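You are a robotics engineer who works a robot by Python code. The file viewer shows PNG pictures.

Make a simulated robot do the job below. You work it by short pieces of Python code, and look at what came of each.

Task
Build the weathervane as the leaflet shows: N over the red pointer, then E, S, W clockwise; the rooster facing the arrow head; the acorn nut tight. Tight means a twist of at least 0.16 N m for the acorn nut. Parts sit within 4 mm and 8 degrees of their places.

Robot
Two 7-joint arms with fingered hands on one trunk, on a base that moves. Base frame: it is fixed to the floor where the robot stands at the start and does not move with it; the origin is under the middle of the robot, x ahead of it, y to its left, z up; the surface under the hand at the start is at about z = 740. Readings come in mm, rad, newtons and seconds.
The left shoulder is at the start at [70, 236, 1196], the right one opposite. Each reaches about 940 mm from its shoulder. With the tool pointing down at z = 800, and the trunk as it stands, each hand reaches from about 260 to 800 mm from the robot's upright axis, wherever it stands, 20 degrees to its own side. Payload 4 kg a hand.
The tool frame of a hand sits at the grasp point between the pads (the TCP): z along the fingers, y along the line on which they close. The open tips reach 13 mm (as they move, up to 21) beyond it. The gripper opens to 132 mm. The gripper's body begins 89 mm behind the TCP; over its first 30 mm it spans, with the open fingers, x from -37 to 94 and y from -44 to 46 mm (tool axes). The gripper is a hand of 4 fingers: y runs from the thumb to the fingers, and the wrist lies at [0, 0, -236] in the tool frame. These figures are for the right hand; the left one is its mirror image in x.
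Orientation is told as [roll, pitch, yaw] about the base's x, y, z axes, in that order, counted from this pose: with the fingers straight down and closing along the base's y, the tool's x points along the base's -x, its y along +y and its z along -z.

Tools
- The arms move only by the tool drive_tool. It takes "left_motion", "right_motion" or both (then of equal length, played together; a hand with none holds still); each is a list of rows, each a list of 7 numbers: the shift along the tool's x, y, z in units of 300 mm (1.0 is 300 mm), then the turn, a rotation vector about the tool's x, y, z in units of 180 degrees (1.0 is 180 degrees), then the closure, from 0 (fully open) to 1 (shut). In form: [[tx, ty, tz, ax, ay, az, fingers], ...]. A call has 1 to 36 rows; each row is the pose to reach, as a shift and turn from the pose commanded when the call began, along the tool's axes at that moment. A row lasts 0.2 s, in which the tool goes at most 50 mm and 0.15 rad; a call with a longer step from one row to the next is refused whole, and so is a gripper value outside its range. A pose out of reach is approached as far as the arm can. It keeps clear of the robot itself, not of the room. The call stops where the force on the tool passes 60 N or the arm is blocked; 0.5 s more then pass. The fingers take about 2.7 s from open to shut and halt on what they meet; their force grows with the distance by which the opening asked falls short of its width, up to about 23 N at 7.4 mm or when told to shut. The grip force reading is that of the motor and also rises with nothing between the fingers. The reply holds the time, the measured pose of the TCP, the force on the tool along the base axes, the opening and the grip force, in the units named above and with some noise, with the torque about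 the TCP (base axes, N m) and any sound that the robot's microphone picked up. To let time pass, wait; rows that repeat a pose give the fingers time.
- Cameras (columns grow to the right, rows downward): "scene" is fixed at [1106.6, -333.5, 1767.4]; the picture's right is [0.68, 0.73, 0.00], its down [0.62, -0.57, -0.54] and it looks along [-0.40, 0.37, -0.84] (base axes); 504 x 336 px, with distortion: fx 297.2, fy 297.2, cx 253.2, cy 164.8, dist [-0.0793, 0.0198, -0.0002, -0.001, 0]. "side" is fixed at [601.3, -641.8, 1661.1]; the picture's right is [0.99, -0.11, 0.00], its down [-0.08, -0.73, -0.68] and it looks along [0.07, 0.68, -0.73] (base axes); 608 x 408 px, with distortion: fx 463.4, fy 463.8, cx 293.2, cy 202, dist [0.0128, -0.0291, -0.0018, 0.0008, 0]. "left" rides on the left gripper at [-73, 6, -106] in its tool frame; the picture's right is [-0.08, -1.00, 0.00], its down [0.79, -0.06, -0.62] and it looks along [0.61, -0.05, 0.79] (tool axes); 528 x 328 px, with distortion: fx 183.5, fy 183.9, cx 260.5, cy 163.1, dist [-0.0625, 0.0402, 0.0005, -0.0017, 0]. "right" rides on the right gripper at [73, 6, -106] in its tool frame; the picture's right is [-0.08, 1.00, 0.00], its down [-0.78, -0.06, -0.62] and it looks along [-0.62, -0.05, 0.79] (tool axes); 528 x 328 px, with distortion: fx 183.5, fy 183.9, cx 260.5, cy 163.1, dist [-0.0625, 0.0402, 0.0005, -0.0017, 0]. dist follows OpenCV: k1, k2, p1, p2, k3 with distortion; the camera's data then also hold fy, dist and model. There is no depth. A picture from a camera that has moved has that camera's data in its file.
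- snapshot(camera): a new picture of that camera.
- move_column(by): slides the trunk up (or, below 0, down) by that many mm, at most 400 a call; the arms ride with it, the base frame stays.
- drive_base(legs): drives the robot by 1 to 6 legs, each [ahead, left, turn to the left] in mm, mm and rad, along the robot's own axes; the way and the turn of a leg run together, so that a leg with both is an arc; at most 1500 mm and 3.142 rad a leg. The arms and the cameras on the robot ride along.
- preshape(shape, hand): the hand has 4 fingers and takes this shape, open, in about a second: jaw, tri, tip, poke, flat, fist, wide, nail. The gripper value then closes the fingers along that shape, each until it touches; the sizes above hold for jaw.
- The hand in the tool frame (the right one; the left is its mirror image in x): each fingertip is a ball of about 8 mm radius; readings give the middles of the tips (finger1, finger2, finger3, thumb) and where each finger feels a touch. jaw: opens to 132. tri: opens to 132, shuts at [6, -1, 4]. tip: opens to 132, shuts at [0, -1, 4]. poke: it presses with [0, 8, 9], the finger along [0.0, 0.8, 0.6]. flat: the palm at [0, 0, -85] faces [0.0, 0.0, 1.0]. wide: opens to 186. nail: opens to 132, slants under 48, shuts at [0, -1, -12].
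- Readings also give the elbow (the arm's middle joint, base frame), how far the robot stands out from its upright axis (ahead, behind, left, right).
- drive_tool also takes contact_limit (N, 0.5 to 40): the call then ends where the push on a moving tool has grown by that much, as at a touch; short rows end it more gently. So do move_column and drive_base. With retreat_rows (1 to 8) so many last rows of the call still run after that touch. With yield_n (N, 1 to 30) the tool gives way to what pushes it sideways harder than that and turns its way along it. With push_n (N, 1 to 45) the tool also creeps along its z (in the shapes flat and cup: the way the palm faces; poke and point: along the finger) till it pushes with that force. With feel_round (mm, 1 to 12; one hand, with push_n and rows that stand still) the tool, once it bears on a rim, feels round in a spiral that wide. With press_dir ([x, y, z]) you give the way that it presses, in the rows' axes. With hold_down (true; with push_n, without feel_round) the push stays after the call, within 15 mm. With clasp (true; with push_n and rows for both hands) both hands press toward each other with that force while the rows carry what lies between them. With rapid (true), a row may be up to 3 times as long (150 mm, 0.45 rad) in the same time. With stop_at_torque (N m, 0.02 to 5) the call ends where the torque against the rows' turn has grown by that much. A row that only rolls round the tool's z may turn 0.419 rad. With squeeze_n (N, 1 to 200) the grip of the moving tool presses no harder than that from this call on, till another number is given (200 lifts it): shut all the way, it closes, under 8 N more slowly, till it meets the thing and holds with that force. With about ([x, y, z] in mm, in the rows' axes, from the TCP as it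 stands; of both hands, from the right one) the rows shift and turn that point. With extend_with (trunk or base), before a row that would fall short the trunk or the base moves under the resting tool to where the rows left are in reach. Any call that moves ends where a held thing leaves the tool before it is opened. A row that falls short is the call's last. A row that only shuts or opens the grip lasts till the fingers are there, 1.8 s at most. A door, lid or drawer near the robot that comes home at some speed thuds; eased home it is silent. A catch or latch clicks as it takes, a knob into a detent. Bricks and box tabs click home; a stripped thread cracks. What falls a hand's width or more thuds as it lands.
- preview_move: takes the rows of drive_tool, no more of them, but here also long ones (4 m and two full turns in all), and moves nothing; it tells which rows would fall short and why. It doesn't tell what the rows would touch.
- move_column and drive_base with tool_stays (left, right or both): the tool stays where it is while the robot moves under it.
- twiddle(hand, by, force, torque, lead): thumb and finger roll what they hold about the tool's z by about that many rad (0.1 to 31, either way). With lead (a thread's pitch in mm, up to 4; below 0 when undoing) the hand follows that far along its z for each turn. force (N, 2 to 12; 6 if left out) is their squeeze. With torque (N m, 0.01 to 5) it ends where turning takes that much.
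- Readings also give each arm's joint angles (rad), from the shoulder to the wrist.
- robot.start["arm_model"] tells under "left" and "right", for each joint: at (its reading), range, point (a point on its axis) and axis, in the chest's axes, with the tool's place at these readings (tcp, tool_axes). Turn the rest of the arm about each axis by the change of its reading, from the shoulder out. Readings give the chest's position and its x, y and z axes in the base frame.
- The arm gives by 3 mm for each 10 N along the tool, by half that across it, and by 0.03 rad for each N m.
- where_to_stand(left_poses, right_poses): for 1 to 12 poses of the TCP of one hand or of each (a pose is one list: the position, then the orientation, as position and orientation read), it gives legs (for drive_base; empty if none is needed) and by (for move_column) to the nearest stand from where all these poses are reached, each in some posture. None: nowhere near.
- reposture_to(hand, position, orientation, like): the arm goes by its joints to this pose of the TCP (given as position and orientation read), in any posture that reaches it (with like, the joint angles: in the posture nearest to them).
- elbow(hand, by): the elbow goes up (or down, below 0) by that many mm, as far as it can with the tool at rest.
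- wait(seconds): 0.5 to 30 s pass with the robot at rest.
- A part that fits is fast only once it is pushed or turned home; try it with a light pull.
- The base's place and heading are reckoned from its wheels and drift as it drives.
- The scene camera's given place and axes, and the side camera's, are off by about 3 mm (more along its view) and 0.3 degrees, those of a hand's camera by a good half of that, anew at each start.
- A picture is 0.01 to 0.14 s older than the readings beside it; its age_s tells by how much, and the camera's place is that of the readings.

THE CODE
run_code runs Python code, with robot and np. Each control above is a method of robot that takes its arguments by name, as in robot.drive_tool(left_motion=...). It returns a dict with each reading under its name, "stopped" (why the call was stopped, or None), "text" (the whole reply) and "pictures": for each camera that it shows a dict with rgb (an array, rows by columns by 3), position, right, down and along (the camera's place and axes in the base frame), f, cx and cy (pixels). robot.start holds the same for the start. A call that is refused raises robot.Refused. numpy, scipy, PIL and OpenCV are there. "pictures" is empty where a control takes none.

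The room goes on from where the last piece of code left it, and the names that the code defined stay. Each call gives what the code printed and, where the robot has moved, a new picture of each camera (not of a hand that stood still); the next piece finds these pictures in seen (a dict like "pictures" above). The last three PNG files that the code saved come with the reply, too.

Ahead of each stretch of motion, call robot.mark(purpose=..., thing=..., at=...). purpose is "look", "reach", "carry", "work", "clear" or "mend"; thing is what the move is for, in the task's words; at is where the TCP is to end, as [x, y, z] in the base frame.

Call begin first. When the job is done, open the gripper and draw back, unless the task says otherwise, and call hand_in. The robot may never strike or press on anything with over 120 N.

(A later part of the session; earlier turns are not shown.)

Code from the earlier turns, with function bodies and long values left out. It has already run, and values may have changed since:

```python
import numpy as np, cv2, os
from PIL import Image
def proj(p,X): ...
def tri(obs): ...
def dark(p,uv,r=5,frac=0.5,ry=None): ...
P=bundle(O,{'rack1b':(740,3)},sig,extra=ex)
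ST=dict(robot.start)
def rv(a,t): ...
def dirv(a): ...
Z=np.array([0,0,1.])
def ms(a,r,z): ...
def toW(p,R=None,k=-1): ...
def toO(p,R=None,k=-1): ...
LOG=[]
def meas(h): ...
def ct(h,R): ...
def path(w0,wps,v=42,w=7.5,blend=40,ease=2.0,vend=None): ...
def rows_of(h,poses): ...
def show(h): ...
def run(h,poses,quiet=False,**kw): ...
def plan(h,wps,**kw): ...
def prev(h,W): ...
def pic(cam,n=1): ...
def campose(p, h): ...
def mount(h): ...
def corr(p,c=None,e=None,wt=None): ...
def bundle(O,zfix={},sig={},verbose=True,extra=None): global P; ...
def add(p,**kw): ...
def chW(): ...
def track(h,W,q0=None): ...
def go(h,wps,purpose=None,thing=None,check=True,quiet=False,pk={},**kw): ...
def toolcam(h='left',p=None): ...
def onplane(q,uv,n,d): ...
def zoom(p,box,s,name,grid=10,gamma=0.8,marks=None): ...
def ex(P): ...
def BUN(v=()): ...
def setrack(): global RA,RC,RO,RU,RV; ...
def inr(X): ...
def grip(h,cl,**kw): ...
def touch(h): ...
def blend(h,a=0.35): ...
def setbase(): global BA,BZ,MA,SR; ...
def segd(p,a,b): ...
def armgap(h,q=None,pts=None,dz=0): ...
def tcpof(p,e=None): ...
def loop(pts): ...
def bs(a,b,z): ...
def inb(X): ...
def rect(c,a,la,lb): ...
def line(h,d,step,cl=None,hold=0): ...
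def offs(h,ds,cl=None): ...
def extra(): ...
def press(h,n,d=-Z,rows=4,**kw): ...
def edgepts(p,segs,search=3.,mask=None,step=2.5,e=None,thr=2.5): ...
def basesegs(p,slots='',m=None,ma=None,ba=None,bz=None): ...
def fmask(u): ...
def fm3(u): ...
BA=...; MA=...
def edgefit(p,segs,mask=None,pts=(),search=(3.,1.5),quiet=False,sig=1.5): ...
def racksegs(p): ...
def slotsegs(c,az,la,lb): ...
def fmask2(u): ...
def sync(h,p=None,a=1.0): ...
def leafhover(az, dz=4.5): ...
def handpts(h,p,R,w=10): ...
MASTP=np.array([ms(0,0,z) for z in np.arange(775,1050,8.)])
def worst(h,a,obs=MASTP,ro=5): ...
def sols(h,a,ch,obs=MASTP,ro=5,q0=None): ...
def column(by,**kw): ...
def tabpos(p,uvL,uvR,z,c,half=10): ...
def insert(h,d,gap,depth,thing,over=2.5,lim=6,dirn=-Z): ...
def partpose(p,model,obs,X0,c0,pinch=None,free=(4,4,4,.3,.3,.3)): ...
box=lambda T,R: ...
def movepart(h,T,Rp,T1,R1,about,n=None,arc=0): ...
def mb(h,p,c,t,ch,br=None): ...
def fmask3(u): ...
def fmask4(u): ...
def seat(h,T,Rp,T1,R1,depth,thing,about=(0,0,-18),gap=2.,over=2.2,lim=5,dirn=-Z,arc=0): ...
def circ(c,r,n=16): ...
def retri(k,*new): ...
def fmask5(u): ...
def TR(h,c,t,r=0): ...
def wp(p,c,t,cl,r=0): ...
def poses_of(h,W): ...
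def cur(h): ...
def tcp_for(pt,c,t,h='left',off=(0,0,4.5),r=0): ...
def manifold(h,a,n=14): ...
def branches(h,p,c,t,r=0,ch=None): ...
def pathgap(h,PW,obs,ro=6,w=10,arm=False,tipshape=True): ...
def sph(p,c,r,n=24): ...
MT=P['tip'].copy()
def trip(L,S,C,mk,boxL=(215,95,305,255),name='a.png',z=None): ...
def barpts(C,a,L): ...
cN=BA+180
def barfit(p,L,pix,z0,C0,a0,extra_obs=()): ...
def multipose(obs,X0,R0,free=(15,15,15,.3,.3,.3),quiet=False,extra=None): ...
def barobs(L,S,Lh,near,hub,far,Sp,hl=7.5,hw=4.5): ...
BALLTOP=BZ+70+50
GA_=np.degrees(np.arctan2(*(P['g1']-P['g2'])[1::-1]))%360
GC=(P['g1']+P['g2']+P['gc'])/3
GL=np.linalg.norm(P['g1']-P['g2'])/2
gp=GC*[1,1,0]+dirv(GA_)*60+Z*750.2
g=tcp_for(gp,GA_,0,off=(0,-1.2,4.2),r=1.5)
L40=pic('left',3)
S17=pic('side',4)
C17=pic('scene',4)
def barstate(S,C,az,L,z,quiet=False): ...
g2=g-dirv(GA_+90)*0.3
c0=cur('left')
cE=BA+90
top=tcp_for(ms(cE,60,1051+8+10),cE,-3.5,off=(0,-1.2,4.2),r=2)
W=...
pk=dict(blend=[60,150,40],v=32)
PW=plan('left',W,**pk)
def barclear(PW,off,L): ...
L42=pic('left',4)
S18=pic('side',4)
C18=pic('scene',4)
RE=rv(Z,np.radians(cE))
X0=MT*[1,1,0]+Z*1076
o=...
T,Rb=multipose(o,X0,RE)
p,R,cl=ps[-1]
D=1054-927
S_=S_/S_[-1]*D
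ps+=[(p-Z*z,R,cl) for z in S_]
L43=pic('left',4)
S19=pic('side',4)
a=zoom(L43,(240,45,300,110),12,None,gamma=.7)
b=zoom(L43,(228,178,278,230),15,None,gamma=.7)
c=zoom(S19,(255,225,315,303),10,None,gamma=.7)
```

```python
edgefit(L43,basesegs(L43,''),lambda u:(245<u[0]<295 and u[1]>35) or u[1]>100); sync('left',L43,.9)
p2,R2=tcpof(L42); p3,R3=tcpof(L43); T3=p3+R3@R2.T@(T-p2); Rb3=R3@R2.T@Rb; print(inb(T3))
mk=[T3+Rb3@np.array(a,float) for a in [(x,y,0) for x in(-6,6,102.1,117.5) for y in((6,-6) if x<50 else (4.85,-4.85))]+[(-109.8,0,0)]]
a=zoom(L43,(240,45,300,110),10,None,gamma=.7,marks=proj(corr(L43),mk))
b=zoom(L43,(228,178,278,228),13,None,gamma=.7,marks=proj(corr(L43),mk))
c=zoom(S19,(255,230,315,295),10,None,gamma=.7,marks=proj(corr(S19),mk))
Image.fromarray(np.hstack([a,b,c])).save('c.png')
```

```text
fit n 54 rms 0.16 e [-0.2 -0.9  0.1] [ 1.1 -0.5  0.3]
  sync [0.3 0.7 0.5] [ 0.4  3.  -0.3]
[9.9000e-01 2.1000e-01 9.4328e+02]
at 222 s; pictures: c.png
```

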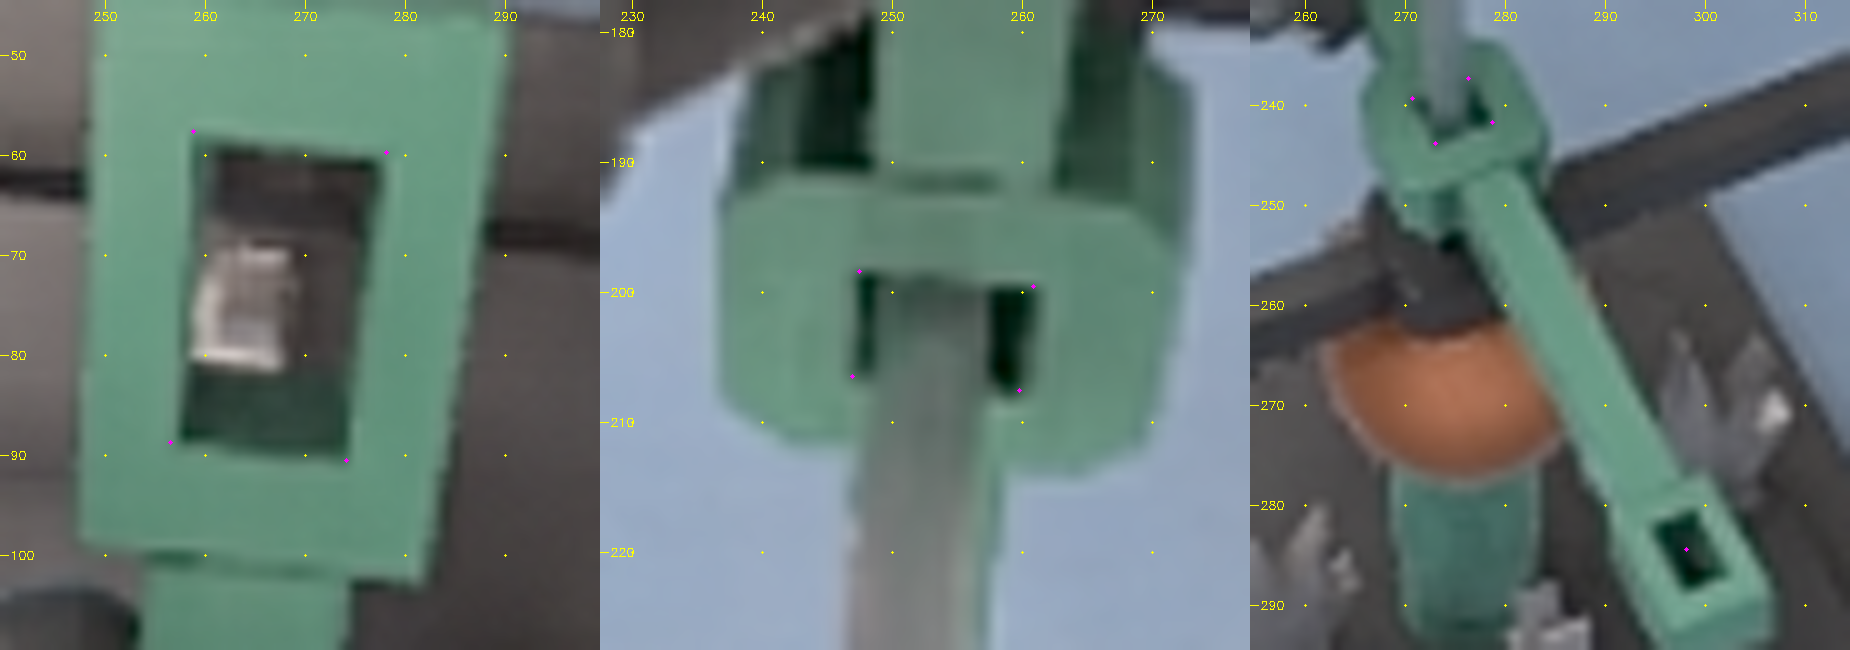

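```python
left=seat('left',T3,Rb3,MA+Z*(906.2+16)+np.array([0.2,-0.1,0]),RE,14,'green bar down onto the black bar',about=(0,0,-16),gap=4,over=3,lim=6)
touch('left')
```

```text
left t=224.4 p [601.4 -27.5 930.5] c,t 108.5 -3.2 F [-0.3, 1.6, 1.4] T [-0.09, 0.03, -0.01] w 7.9 g 22.4 stop: stopped in row 8 (left hand): the force on the tool changed by as much as was asked; the commanded pose now lies on the row's line, as far along as the tool got
    ["stopped in row 8 (left hand): the force on the tool changed by as much as was asked; the commanded pose now lies on the row's line, as far along as the tool got"]
  left to go 8.8
{'left_fingertips': [[-23.9, 11.3, 4.8], [0.1, 11.2, 5.1], [22.8, 9.2, 4.7], [0.0, -13.2, 2.7]], 'left_touch': [[-23.0, 4.5, 4.9], [0.4, 4.5, 5.0], [23.1, 4.9, 4.0], [0.4, -7.5, 3.8]]} {}
at 224 s; pictures: scene, left, side
```

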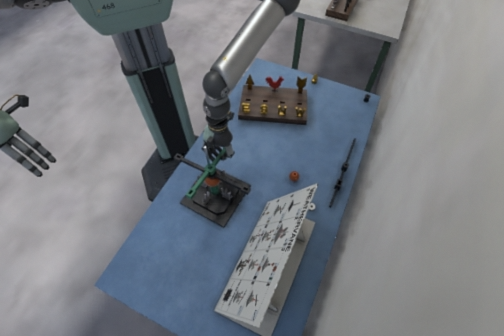

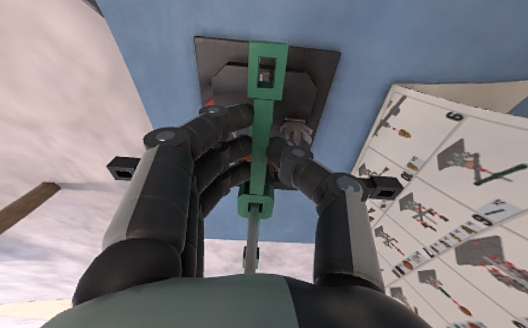

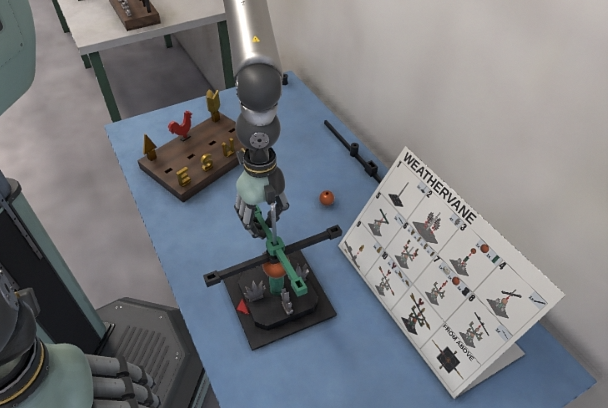

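```python
print([ (round(l['clock'],1),l['left_contact_force'],l['left_torque']) for l in LOG[-5:]])
L44=pic('left',3); S44=pic('side',4); C44=pic('scene',4)
u=proj(corr(S44),ms(0,0,915))[0].astype(int)
zoom(S44,(u[0]-75,u[1]-60,u[0]+75,u[1]+60),7,'a.png')
zoom(L44,(200,30,330,250),5,'b.png')
```

```text
[(212.0, [0.1, -0.4, 0.0], [-0.01, 0.0, 0.01]), (213.5, [0.0, 0.7, -0.4], [0.02, -0.03, -0.01]), (218.8, [-0.3, -0.1, -1.5], [0.08, 0.0, 0.0]), (222.3, [-0.7, -0.1, -0.5], [0.1, 0.01, 0.02]), (224.4, [-0.3, 1.6, 1.4], [-0.09, 0.03, -0.01])]
at 224 s; pictures: a.png, b.png
```

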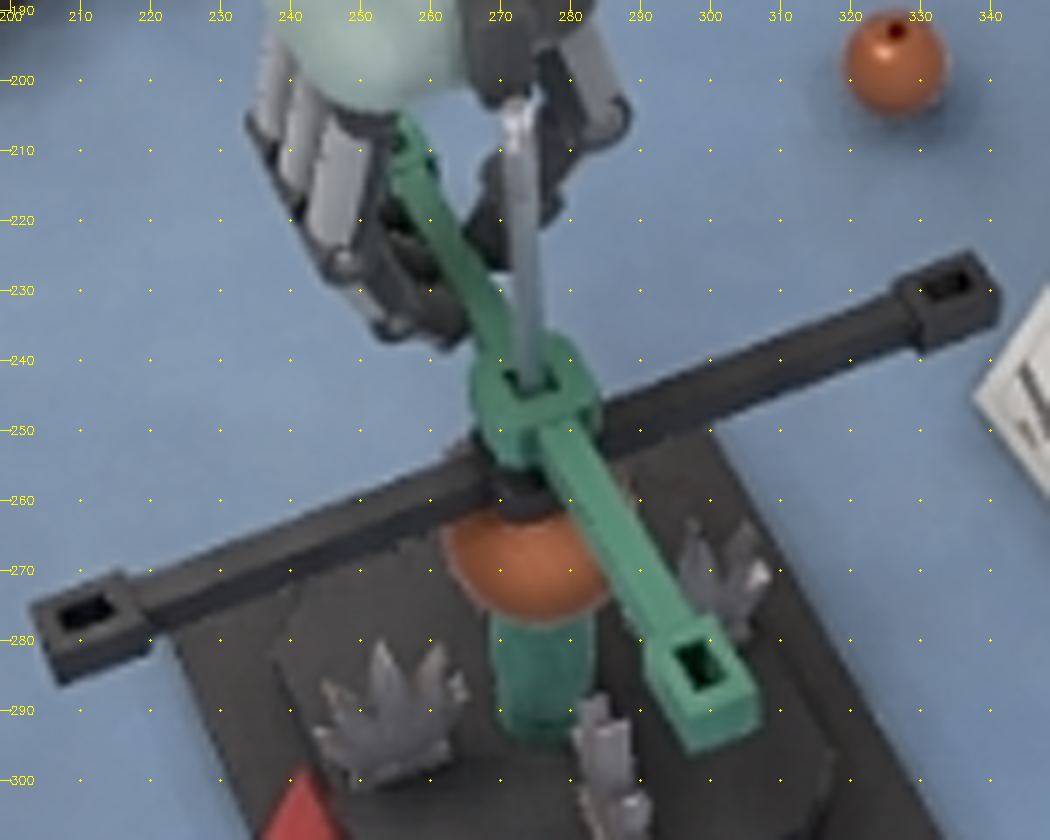

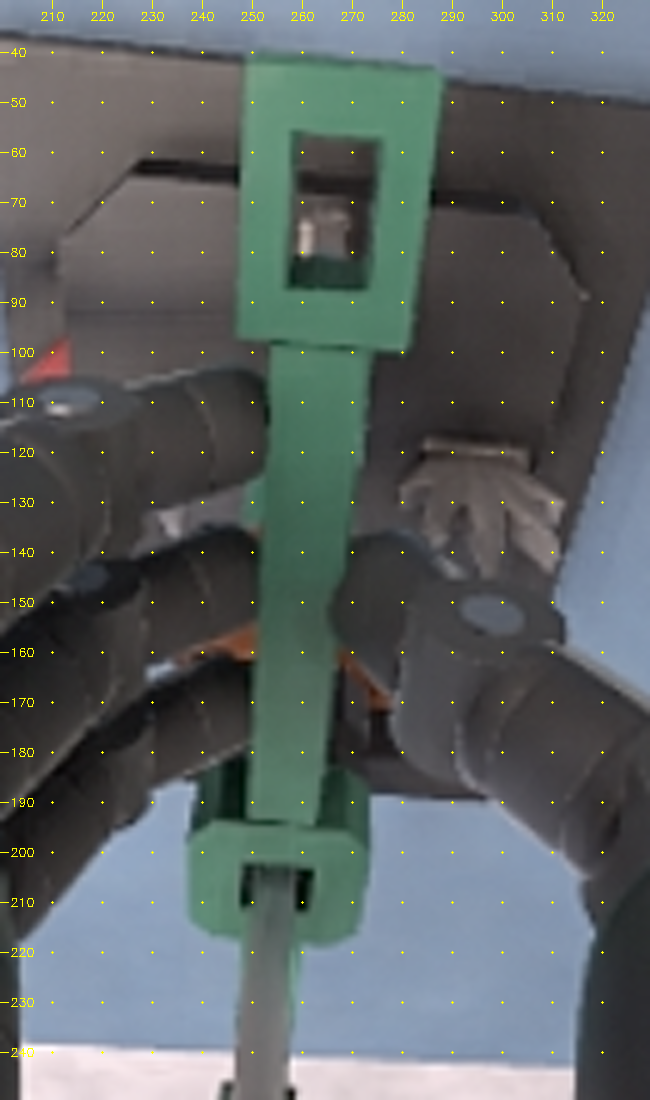

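```python
edgefit(L44,basesegs(L44,''),fmask4 if 'fmask4' in globals() else None)
T4,Rb4=multipose(barobs(L44,S44,110,[(257.8,55.7),(276.3,57.0),(273.0,87.7),(256.8,87.0)],[(248,202),(262.4,202.6),(261.5,211.8),(247.7,211.3)],None,[None,(274.3,243.2),(298.2,283.6)]),MA+Z*931,RE)
print(inb(T4))
zoom(L44,(225,175,285,235),14,'b.png',marks=proj(corr(L44),barpts(T4,BA+90,110)+circ(ms(0,0,T4[2]),4)))
```

```text
fit n 53 rms 0.25 e [-0.5 -0.6 -0. ] [ 0.6 -0.8  0.1]
  resid [[0.6, 0.1], [-0.2, 0.3], [-0.2, -0.1], [-0.1, -0.6], [0.3, 0.4], [-0.3, 0.3], [-0.5, -0.3], [0.2, -0.2], [0.1, -0.4], [0.2, 0.2]]
  T-X0 (part axes) [ 1.2  -0.52  4.3 ] rot deg [2.69 3.86 0.78] sd [0.2 0.3 0.3] [0.9 2.1 0.1]
[5.200e-01 1.200e+00 9.353e+02]
at 224 s; pictures: b.png
```

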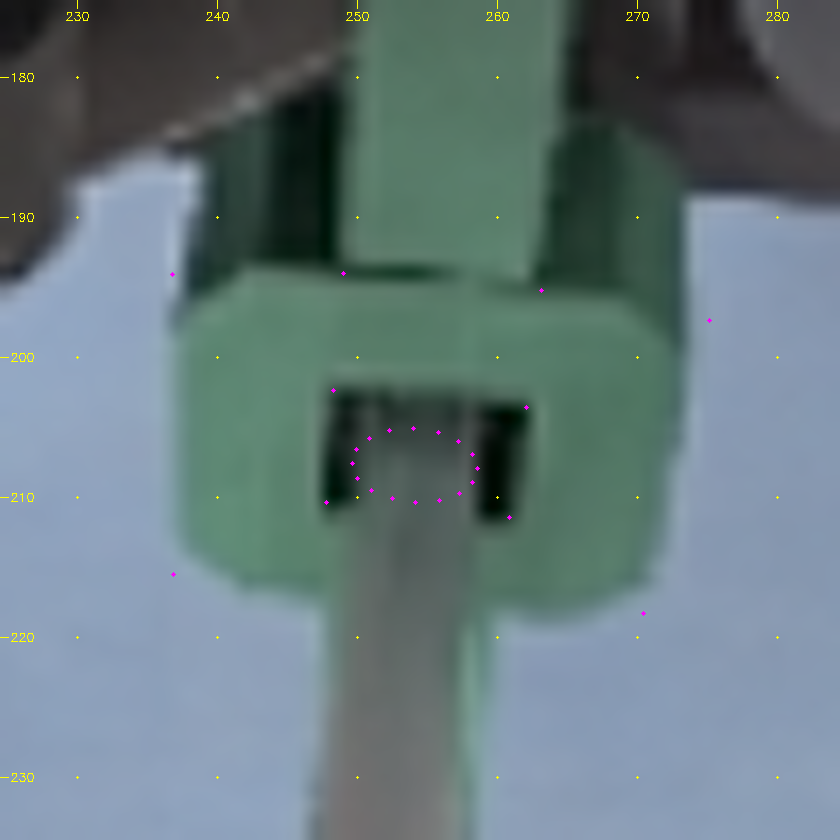

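```python
R1=RE@rv([0,1,0],np.radians(1.0))@rv([1,0,0],np.radians(1.0))
b0=T4+Rb4@np.array([0,0,-16.]); b1=b0+dirv(BA+90)*0.7+dirv(BA)*0.3
T1=b1+R1@np.array([0,0,16.])
ps=movepart('left',T4,Rb4,T1,R1,(0,0,-16)); p,R,cl=ps[-1]
ps+=[(p-Z*z,R,cl) for z in (1.5,4,7,10,12,13.5,14.5,14.5,14.5)]
robot.mark(purpose='carry',thing='green bar down onto the black bar',at=[float(a) for a in toO(p-Z*13)])
r=run('left',ps,contact_limit=6); extra(); print('target',(p-Z*13).round(1))
```

```text
left t=226.6 p [601.9 -25.8 926.2] c,t 107.8 -0.6 F [-0.2, 2.2, 3.1] T [-0.14, 0.01, 0.0] w 7.8 g 23.0 stop: stopped in row 8 (left hand): the force on the tool changed by as much as was asked; the commanded pose now lies on the row's line, as far along as the tool got
    ["stopped in row 8 (left hand): the force on the tool changed by as much as was asked; the commanded pose now lies on the row's line, as far along as the tool got"]
target [602.1 -27.2 920.4]
at 227 s; pictures: scene, left, side
```

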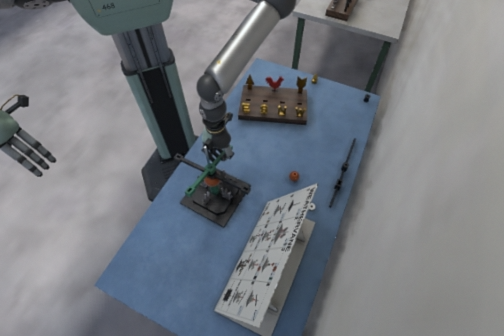

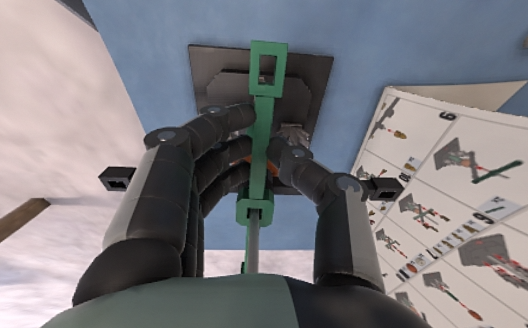

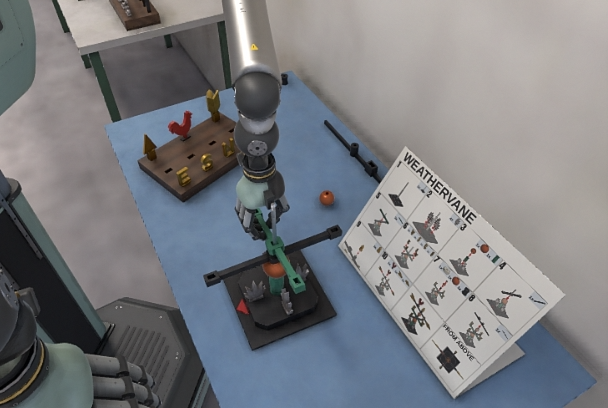

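```python
L45=pic('left',3); S45=pic('side',4); C45=pic('scene',4)
edgefit(L45,basesegs(L45,''),fmask4)
u=proj(corr(S45),ms(0,0,915))[0].astype(int)
zoom(S45,(u[0]-35,u[1]-45,u[0]+40,u[1]+50),11,'a.png',marks=proj(corr(S45),barpts(MA+Z*922.2,BA+90,110)))
zoom(L45,(200,30,330,250),5,'b.png')
u=proj(corr(C45),ms(0,0,915))[0].astype(int)
zoom(C45,(u[0]-40,u[1]-35,u[0]+45,u[1]+35),12,'c.png',marks=proj(corr(C45),barpts(MA+Z*922.2,BA+90,110)))
```

```text
fit n 55 rms 0.16 e [-0.2 -0.2  0.5] [ 0.4 -0.7  0.8]
at 227 s; pictures: a.png, b.png, c.png
```

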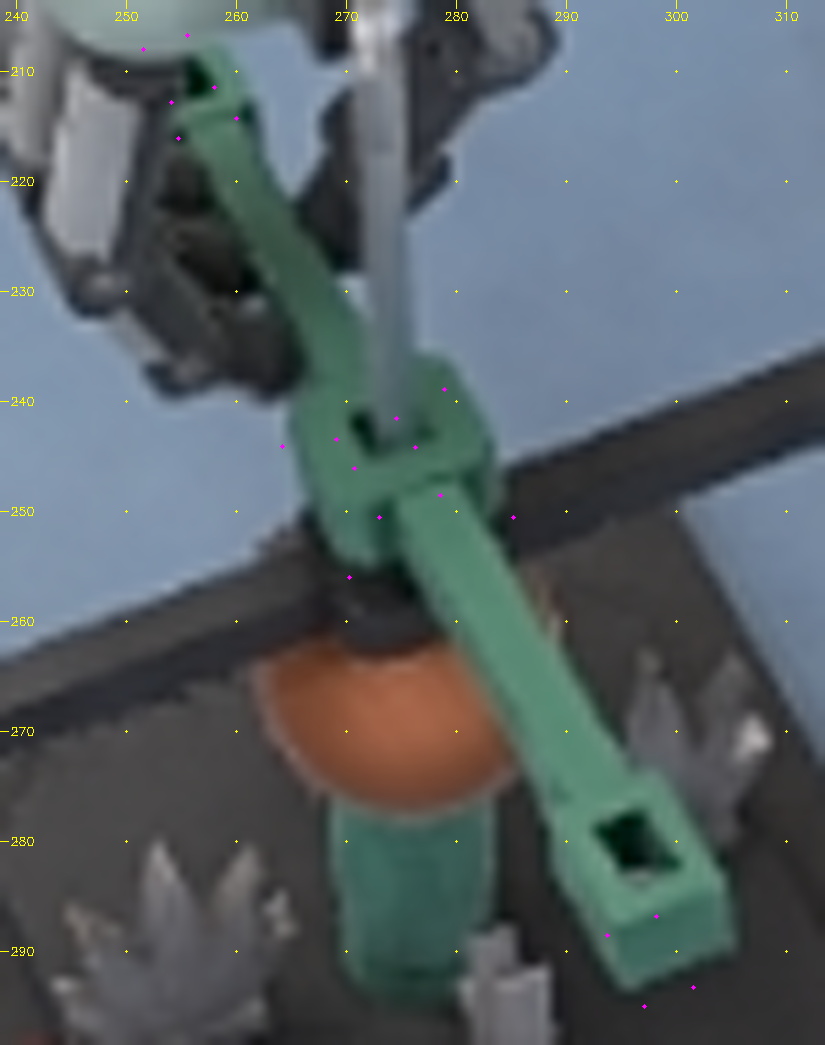

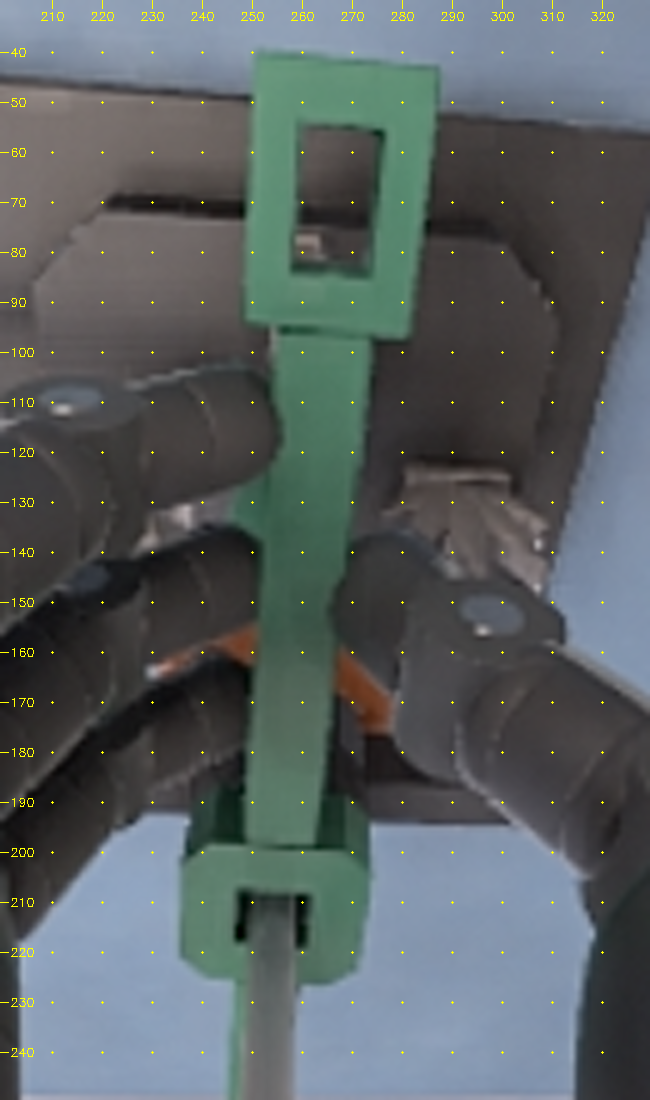

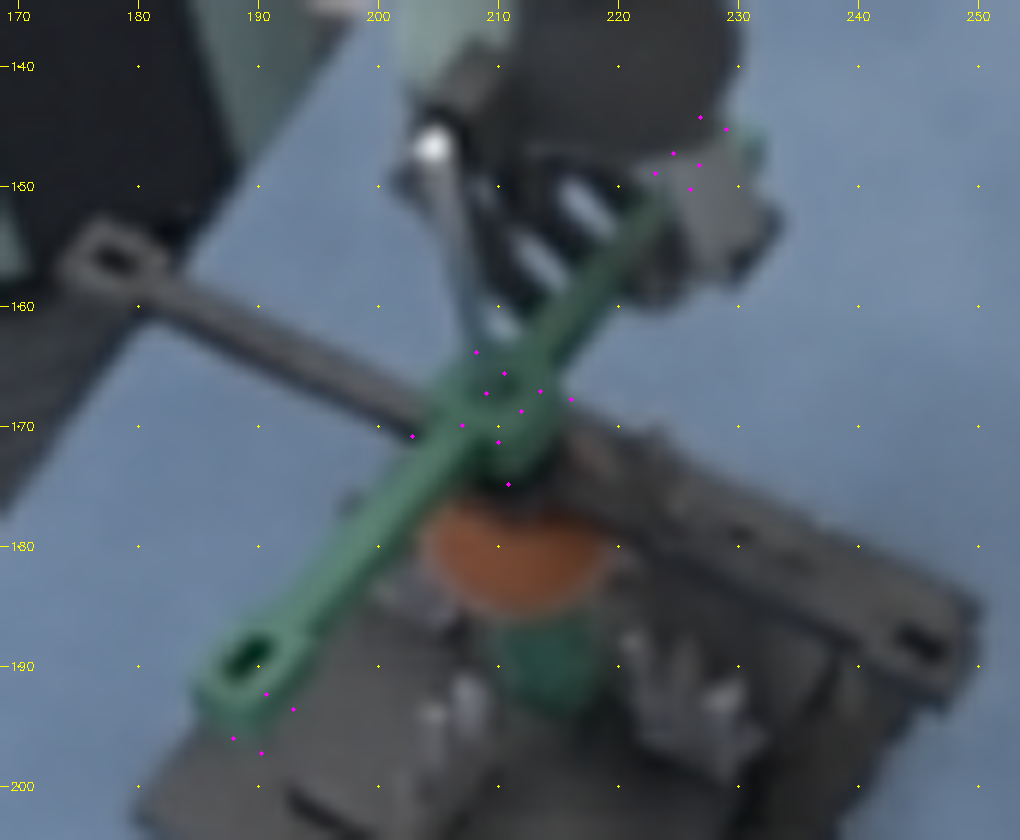

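```python
ob=barobs(L45,S45,110,[(259.2,53.8),(276.7,55.3),(273.8,85.2),(257.8,84.0)],[(247.0,207.3),(262.0,208.2),(260.8,218.4),(246.8,217.8)],None,[None,(274.0,242.9),(296.3,280.4)])
ob+=[(C45,(-110,0,0),dark(C45,(189.3,189.2),3),.3),(C45,(0,0,0),(210,166.7),.6)]
T5,Rb5=multipose(ob,MA+Z*931,RE)
print(inb(T5))
def boxp(T,R,a,z): return [T+R@np.array([i*a,j*a,z]) for i in(-1,1) for j in(-1,1)]
def octp(T,R,a,b,z): return [T+R@np.array([x,y,z]) for i in(-1,1) for j in(-1,1) for x,y in((i*a,j*b),(i*b,j*a))]
mk=octp(T5,Rb5,15,9,0)+octp(T5,Rb5,15,9,-16)+boxp(T5,Rb5,6,0)
zoom(L45,(220,165,290,235),13,'b.png',marks=proj(corr(L45),mk),gamma=.55)
u=proj(corr(S45),ms(0,0,915))[0].astype(int)
zoom(S45,(u[0]-20,u[1]-20,u[0]+22,u[1]+24),22,'a.png',marks=proj(corr(S45),mk+octp(MA+Z*906.2,RE,15,9,-16)),gamma=.5)
```

```text
resid [[0.7, 0.2], [-0.3, 0.3], [-0.5, -0.4], [0.1, -0.6], [0.5, 0.2], [-0.2, 0.1], [-0.2, 0.0], [0.1, -0.1], [-0.0, -0.4], [0.1, 0.2], [-0.1, 0.1], [-0.6, 0.1]]
  T-X0 (part axes) [2.13 0.05 4.4 ] rot deg [-0.17  8.83 -0.49] sd [0.1 0.2 0.2] [0.8 2.1 0.2]
[-5.000e-02  2.130e+00  9.354e+02]
at 227 s; pictures: b.png, a.png
```

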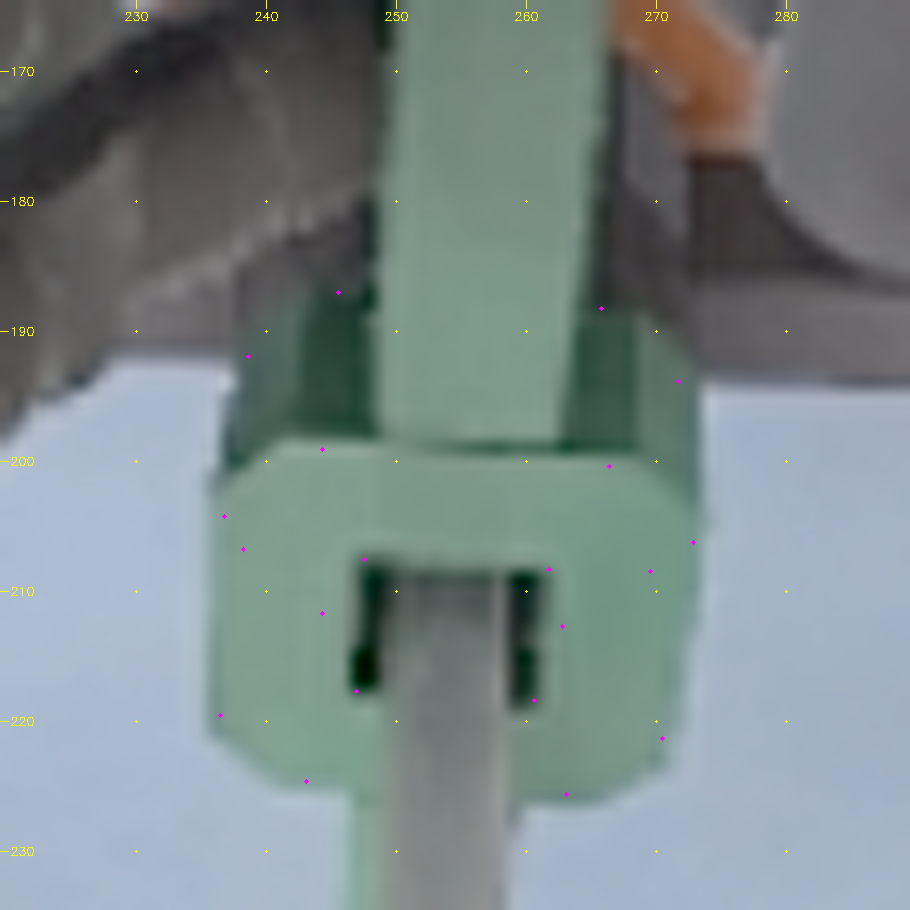

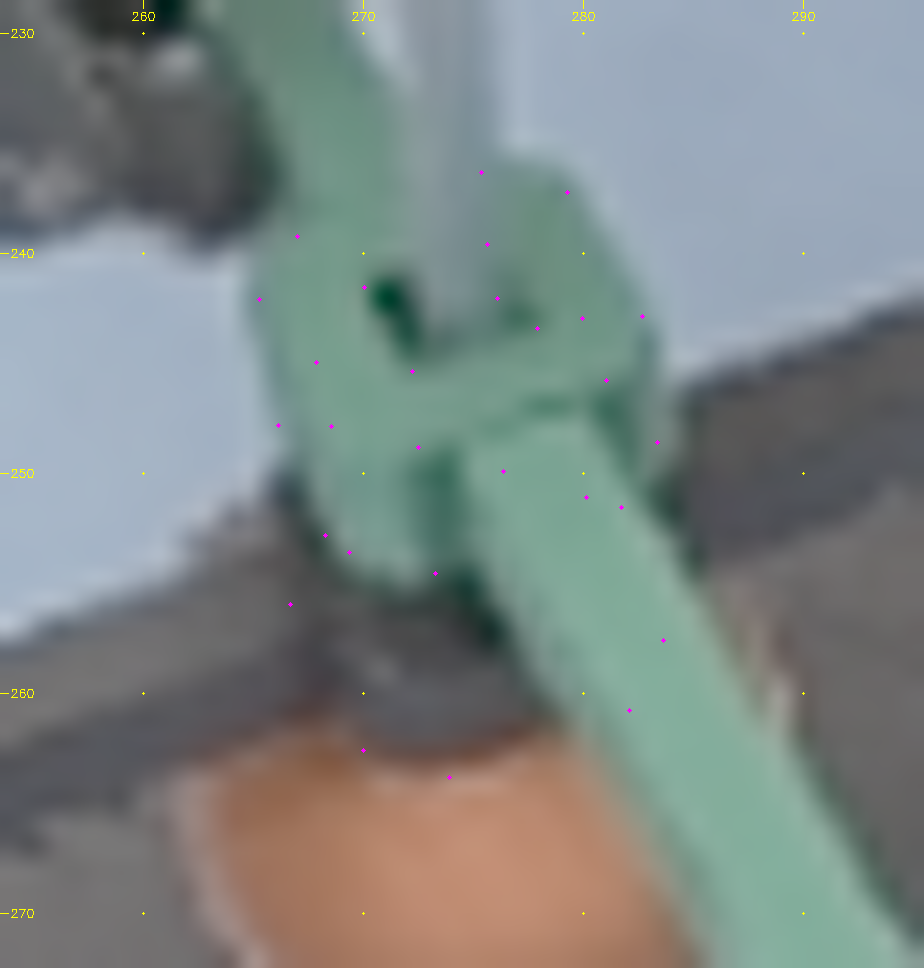

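```python
import re
cands=[]
for n,v in list(globals().items()):
    if re.match(r'^L\d+$',n) and isinstance(v,dict) and 'position' in v:
        q=corr(v); X=ms(0,0,917); d=np.linalg.norm(X-q['position']); uv=proj(q,X)[0]
        if 10<uv[0]<518 and 10<uv[1]<318 and (X-q['position'])@q['along']>0: cands.append((int(n[1:]),round(d),uv.round().tolist(),inb(q['position']).round().tolist()))
for c in sorted(cands): print(c)
```

```text
(3, 639, [499.0, 295.0], [176.0, 611.0, 976.0])
(5, 144, [253.0, 289.0], [142.0, 5.0, 934.0])
(18, 144, [253.0, 307.0], [7.0, -144.0, 926.0])
(22, 170, [259.0, 295.0], [17.0, 168.0, 898.0])
(23, 171, [260.0, 310.0], [16.0, 168.0, 889.0])
(30, 328, [253.0, 189.0], [-32.0, 40.0, 1241.0])
(31, 192, [256.0, 171.0], [-30.0, 37.0, 1103.0])
(34, 294, [263.0, 183.0], [-43.0, 15.0, 1207.0])
(35, 163, [261.0, 162.0], [-40.0, 16.0, 1074.0])
(38, 294, [262.0, 131.0], [-138.0, -0.0, 1177.0])
(39, 190, [258.0, 186.0], [-145.0, -3.0, 1040.0])
(42, 292, [261.0, 119.0], [-2.0, 139.0, 1174.0])
(43, 188, [255.0, 182.0], [-0.0, 137.0, 1046.0])
(44, 180, [255.0, 192.0], [-2.0, 138.0, 1032.0])
(45, 175, [255.0, 198.0], [-4.0, 134.0, 1030.0])
at 227 s; pictures: none, as the robot has not moved
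```

```python
ims=[]
for n in (39,43):
    p=globals()['L%d'%n]; q=corr(p); u=proj(q,ms(0,0,915))[0].astype(int)
    mk=rect(ms(0,0,917),BA,5.5,5.5)+rect(ms(0,0,890 if n==39 else 906),BA,5.5,5.5)
    ims.append(zoom(p,(u[0]-22,u[1]-35,u[0]+22,u[1]+25),13,None,marks=proj(q,mk),gamma=.6))
Image.fromarray(np.hstack(ims)).save('a.png')
names=[n for n in globals() if re.match(r'^S\d+$',n)]; print(names)
ims=[]
for n in ['S30','S34','S38','S42']:
    if n in globals():
        p=globals()[n]; q=corr(p); u=proj(q,ms(0,0,905))[0].astype(int)
        ims.append(zoom(p,(u[0]-9,u[1]-22,u[0]+9,u[1]+22),18,None,marks=proj(q,rect(ms(0,0,917),BA,5.5,5.5)),gamma=.6))
Image.fromarray(np.hstack(ims)).save('b.png')
```

```text
['S0', 'S1', 'S2', 'S3', 'S4', 'S5', 'S6', 'S7', 'S8', 'S9', 'S10', 'S11', 'S12', 'S13', 'S14', 'S15', 'S16', 'S17', 'S18', 'S19', 'S44', 'S45']
Traceback (most recent call last):
  File "code97", line 14, in <module>
    Image.fromarray(np.hstack(ims)).save('b.png')
                    ~~~~~~~~~^^^^^
ValueError: need at least one array to concatenate
at 227 s; pictures: a.png
```

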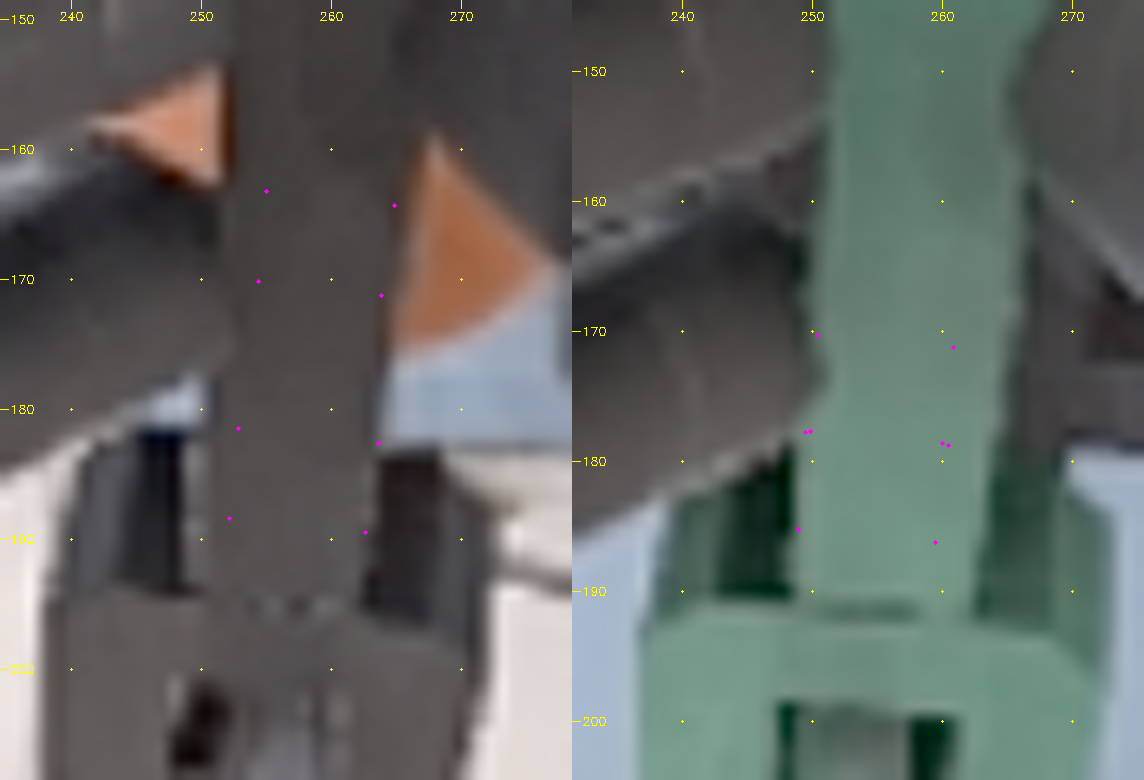

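```python
ims=[]
for n in (5,22,31,35):
    p=globals()['L%d'%n]; q=corr(p); u=proj(q,ms(0,0,915))[0].astype(int)
    mk=rect(ms(0,0,917),BA,5.5,5.5)
    ims.append(zoom(p,(u[0]-16,u[1]-28,u[0]+16,u[1]+17),11,None,marks=proj(q,mk),gamma=.6))
Image.fromarray(np.hstack(ims)).save('a.png')
ims=[]
for n in ['S1','S14','S17','S18']:
    if n in globals():
        p=globals()[n]; q=corr(p); u=proj(q,ms(0,0,905))[0].astype(int)
        ims.append(zoom(p,(u[0]-9,u[1]-22,u[0]+9,u[1]+22),18,None,marks=proj(q,rect(ms(0,0,917),BA,5.5,5.5)),gamma=.6))
Image.fromarray(np.hstack(ims)).save('b.png')
```

```text
at 227 s; pictures: a.png, b.png
```

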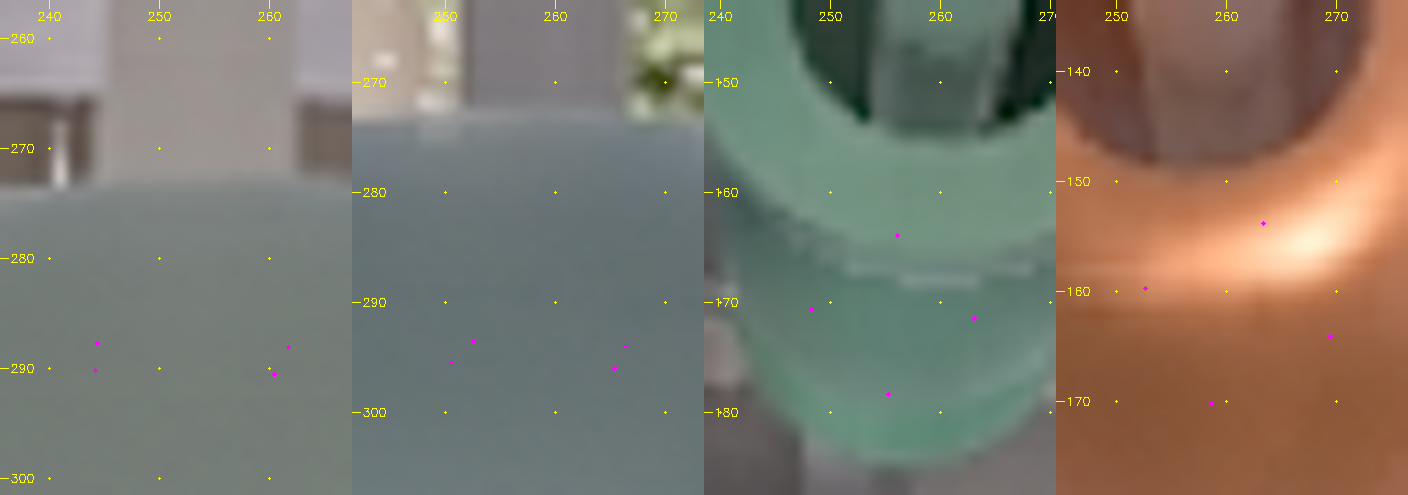

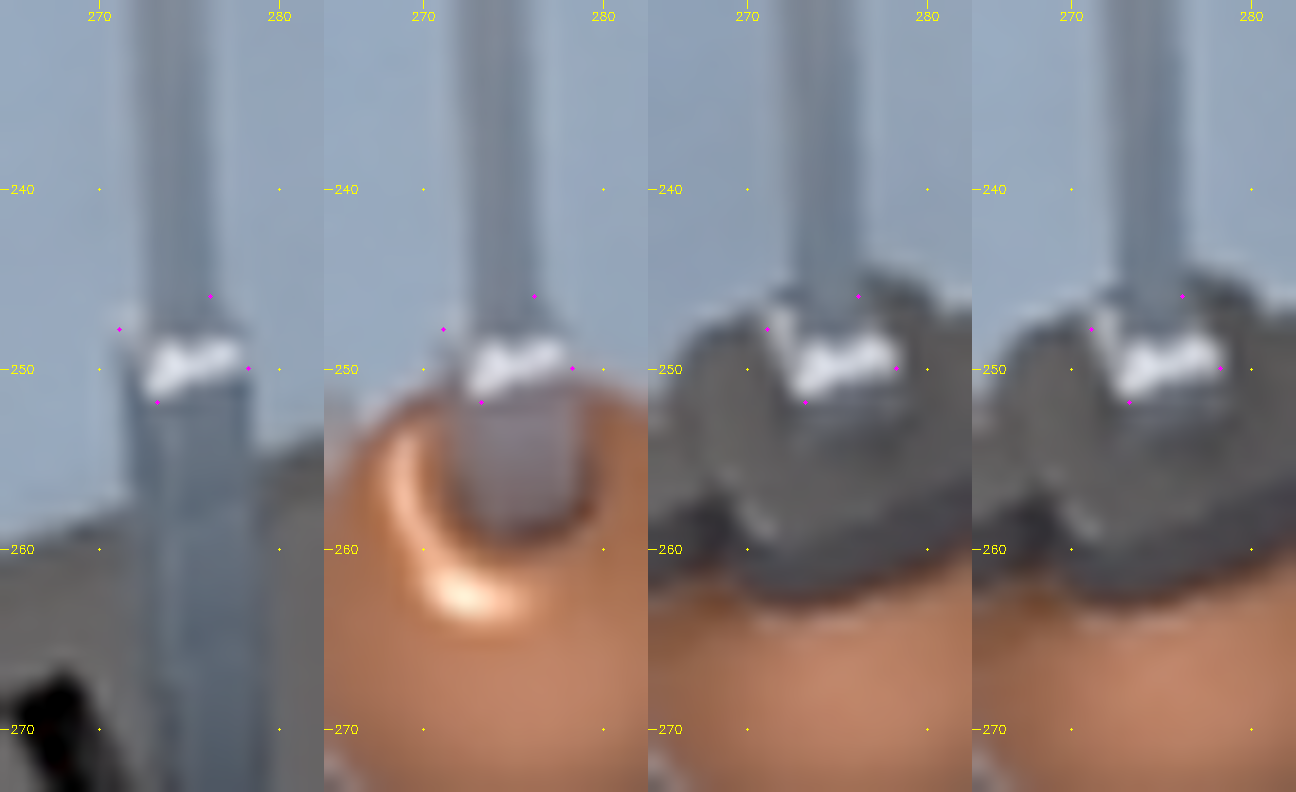

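```python
R1=RE@rv([0,1,0],np.radians(1.5))@rv(Z,np.radians(0.3))
b0=T5+Rb5@np.array([0,0,-16.]); b1=b0+dirv(BA+90)*0.7
T1=b1+R1@np.array([0,0,16.])
ps=movepart('left',T5,Rb5,T1,R1,(0,0,-16),n=4); p,R,cl=ps[-1]
ps+=[(p+dirv(BA+90)*e-Z*z,R,cl) for e,z in ((.3,.3),(.5,.6),(.5,.8),(.5,.8))]
robot.mark(purpose='mend',thing='green bar caught on the square shoulder: level it',at=[float(a) for a in toO(ps[-1][0])])
r=run('left',ps,contact_limit=8); extra(); print('target',ps[-1][0].round(1))
L46=pic('left',3); S46=pic('side',4); C46=pic('scene',4)
edgefit(L46,basesegs(L46,''),fmask4)
u=proj(corr(S46),ms(0,0,915))[0].astype(int)
zoom(S46,(u[0]-35,u[1]-45,u[0]+40,u[1]+50),11,'a.png',marks=proj(corr(S46),barpts(MA+Z*935.4,BA+90,110)))
zoom(L46,(200,30,330,250),5,'b.png',marks=proj(corr(L46),barpts(MA+Z*935.4,BA+90,110)))
```

```text
left t=228.3 p [602.2 -27.7 930.9] c,t 108.4 7.0 F [0.2, -2.8, -1.2] T [-0.01, 0.0, 0.01] w 7.5 g 22.5 stop: None
    []
target [601.2 -26.2 933.2]
  fit n 51 rms 0.19 e [-0.1  0.4  0.3] [-0.4 -0.2  0.2]
at 228 s; pictures: scene, left, side, a.png, b.png
```

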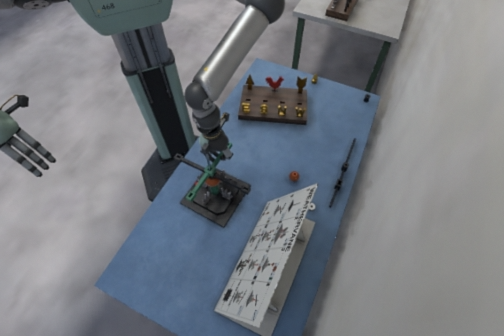

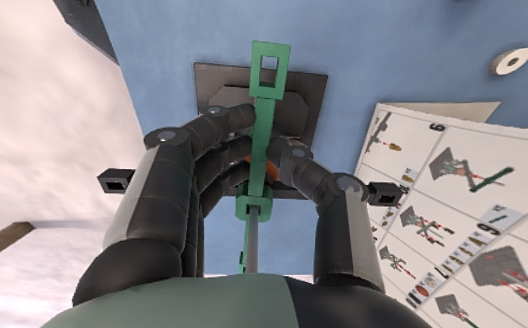

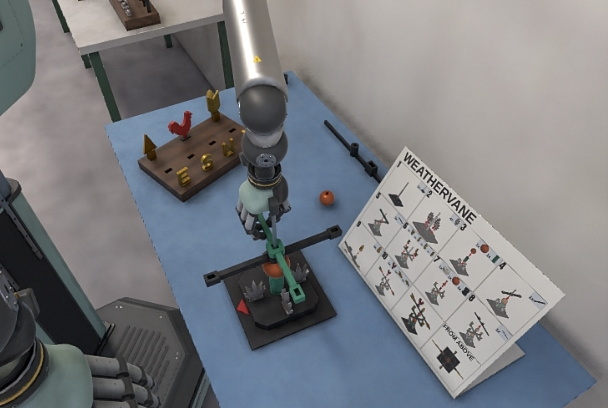

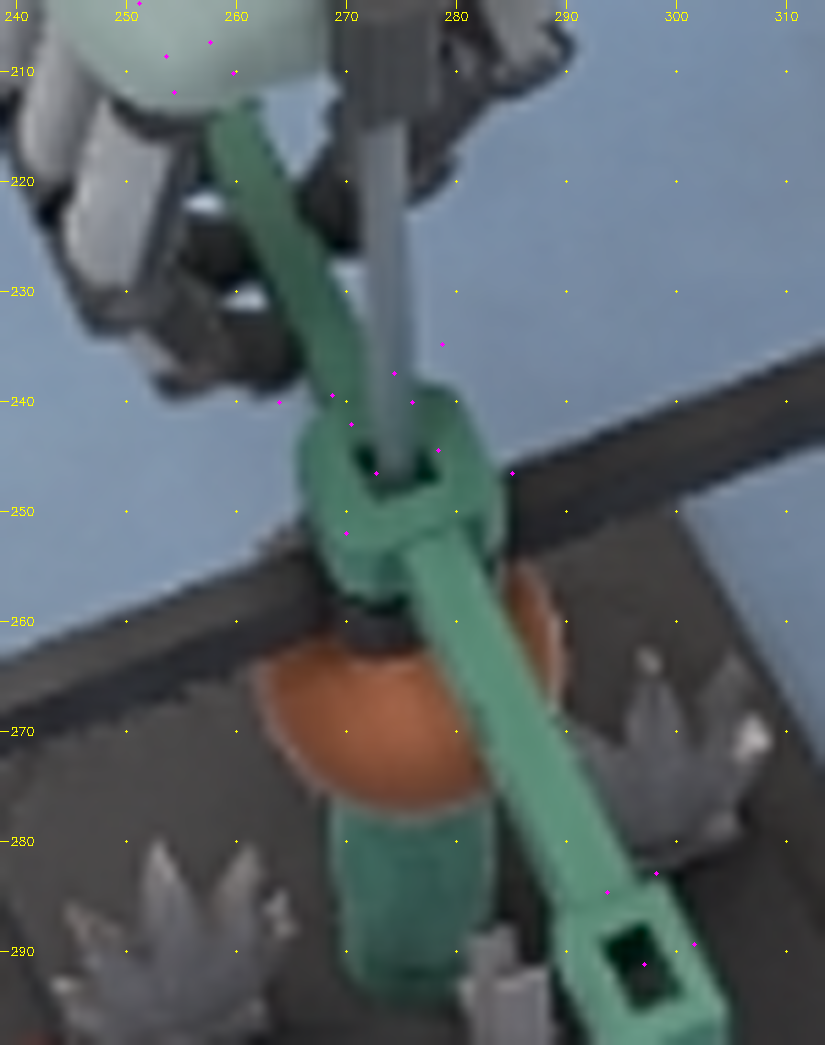

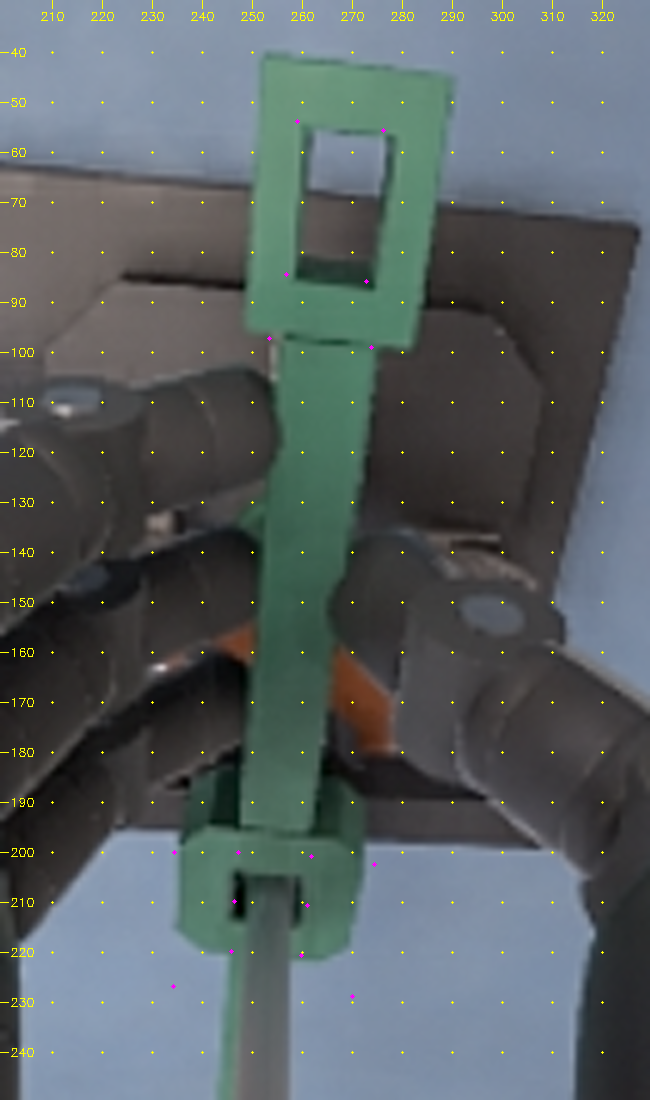

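```python
d=-dirv(BA+90)*0.9
robot.mark(purpose='carry',thing='green bar down onto the black bar',at=[float(a) for a in toO(toW(*meas('left'))[0]-Z*9)])
r=run('left',offs('left',[d-Z*2.5,d-Z*6,d-Z*9,d-Z*11.5,d-Z*13,d-Z*13.5,d-Z*13.5]),contact_limit=7); extra()
L47=pic('left',3); S47=pic('side',4); C47=pic('scene',4)
edgefit(L47,basesegs(L47,''),fmask4)
u=proj(corr(S47),ms(0,0,915))[0].astype(int)
zoom(S47,(u[0]-35,u[1]-45,u[0]+40,u[1]+60),10,'a.png',marks=proj(corr(S47),barpts(MA+Z*922.2,BA+90,110)))
zoom(L47,(200,30,330,250),5,'b.png',marks=proj(corr(L47),barpts(MA+Z*922.2,BA+90,110)))
```

```text
left t=230.1 p [602.1 -28.5 921.6] c,t 108.4 6.9 F [-1.3, 1.8, 2.5] T [-0.08, 0.02, -0.01] w 7.5 g 22.2 stop: stopped in row 6 (left hand): the force on the tool changed by as much as was asked; the commanded pose now lies on the row's line, as far along as the tool got
    ["stopped in row 6 (left hand): the force on the tool changed by as much as was asked; the commanded pose now lies on the row's line, as far along as the tool got"]
  fit n 52 rms 0.17 e [-0.4 -0.7  0.2] [ 0.8 -0.3 -0.4]
at 230 s; pictures: scene, left, side, a.png, b.png
```

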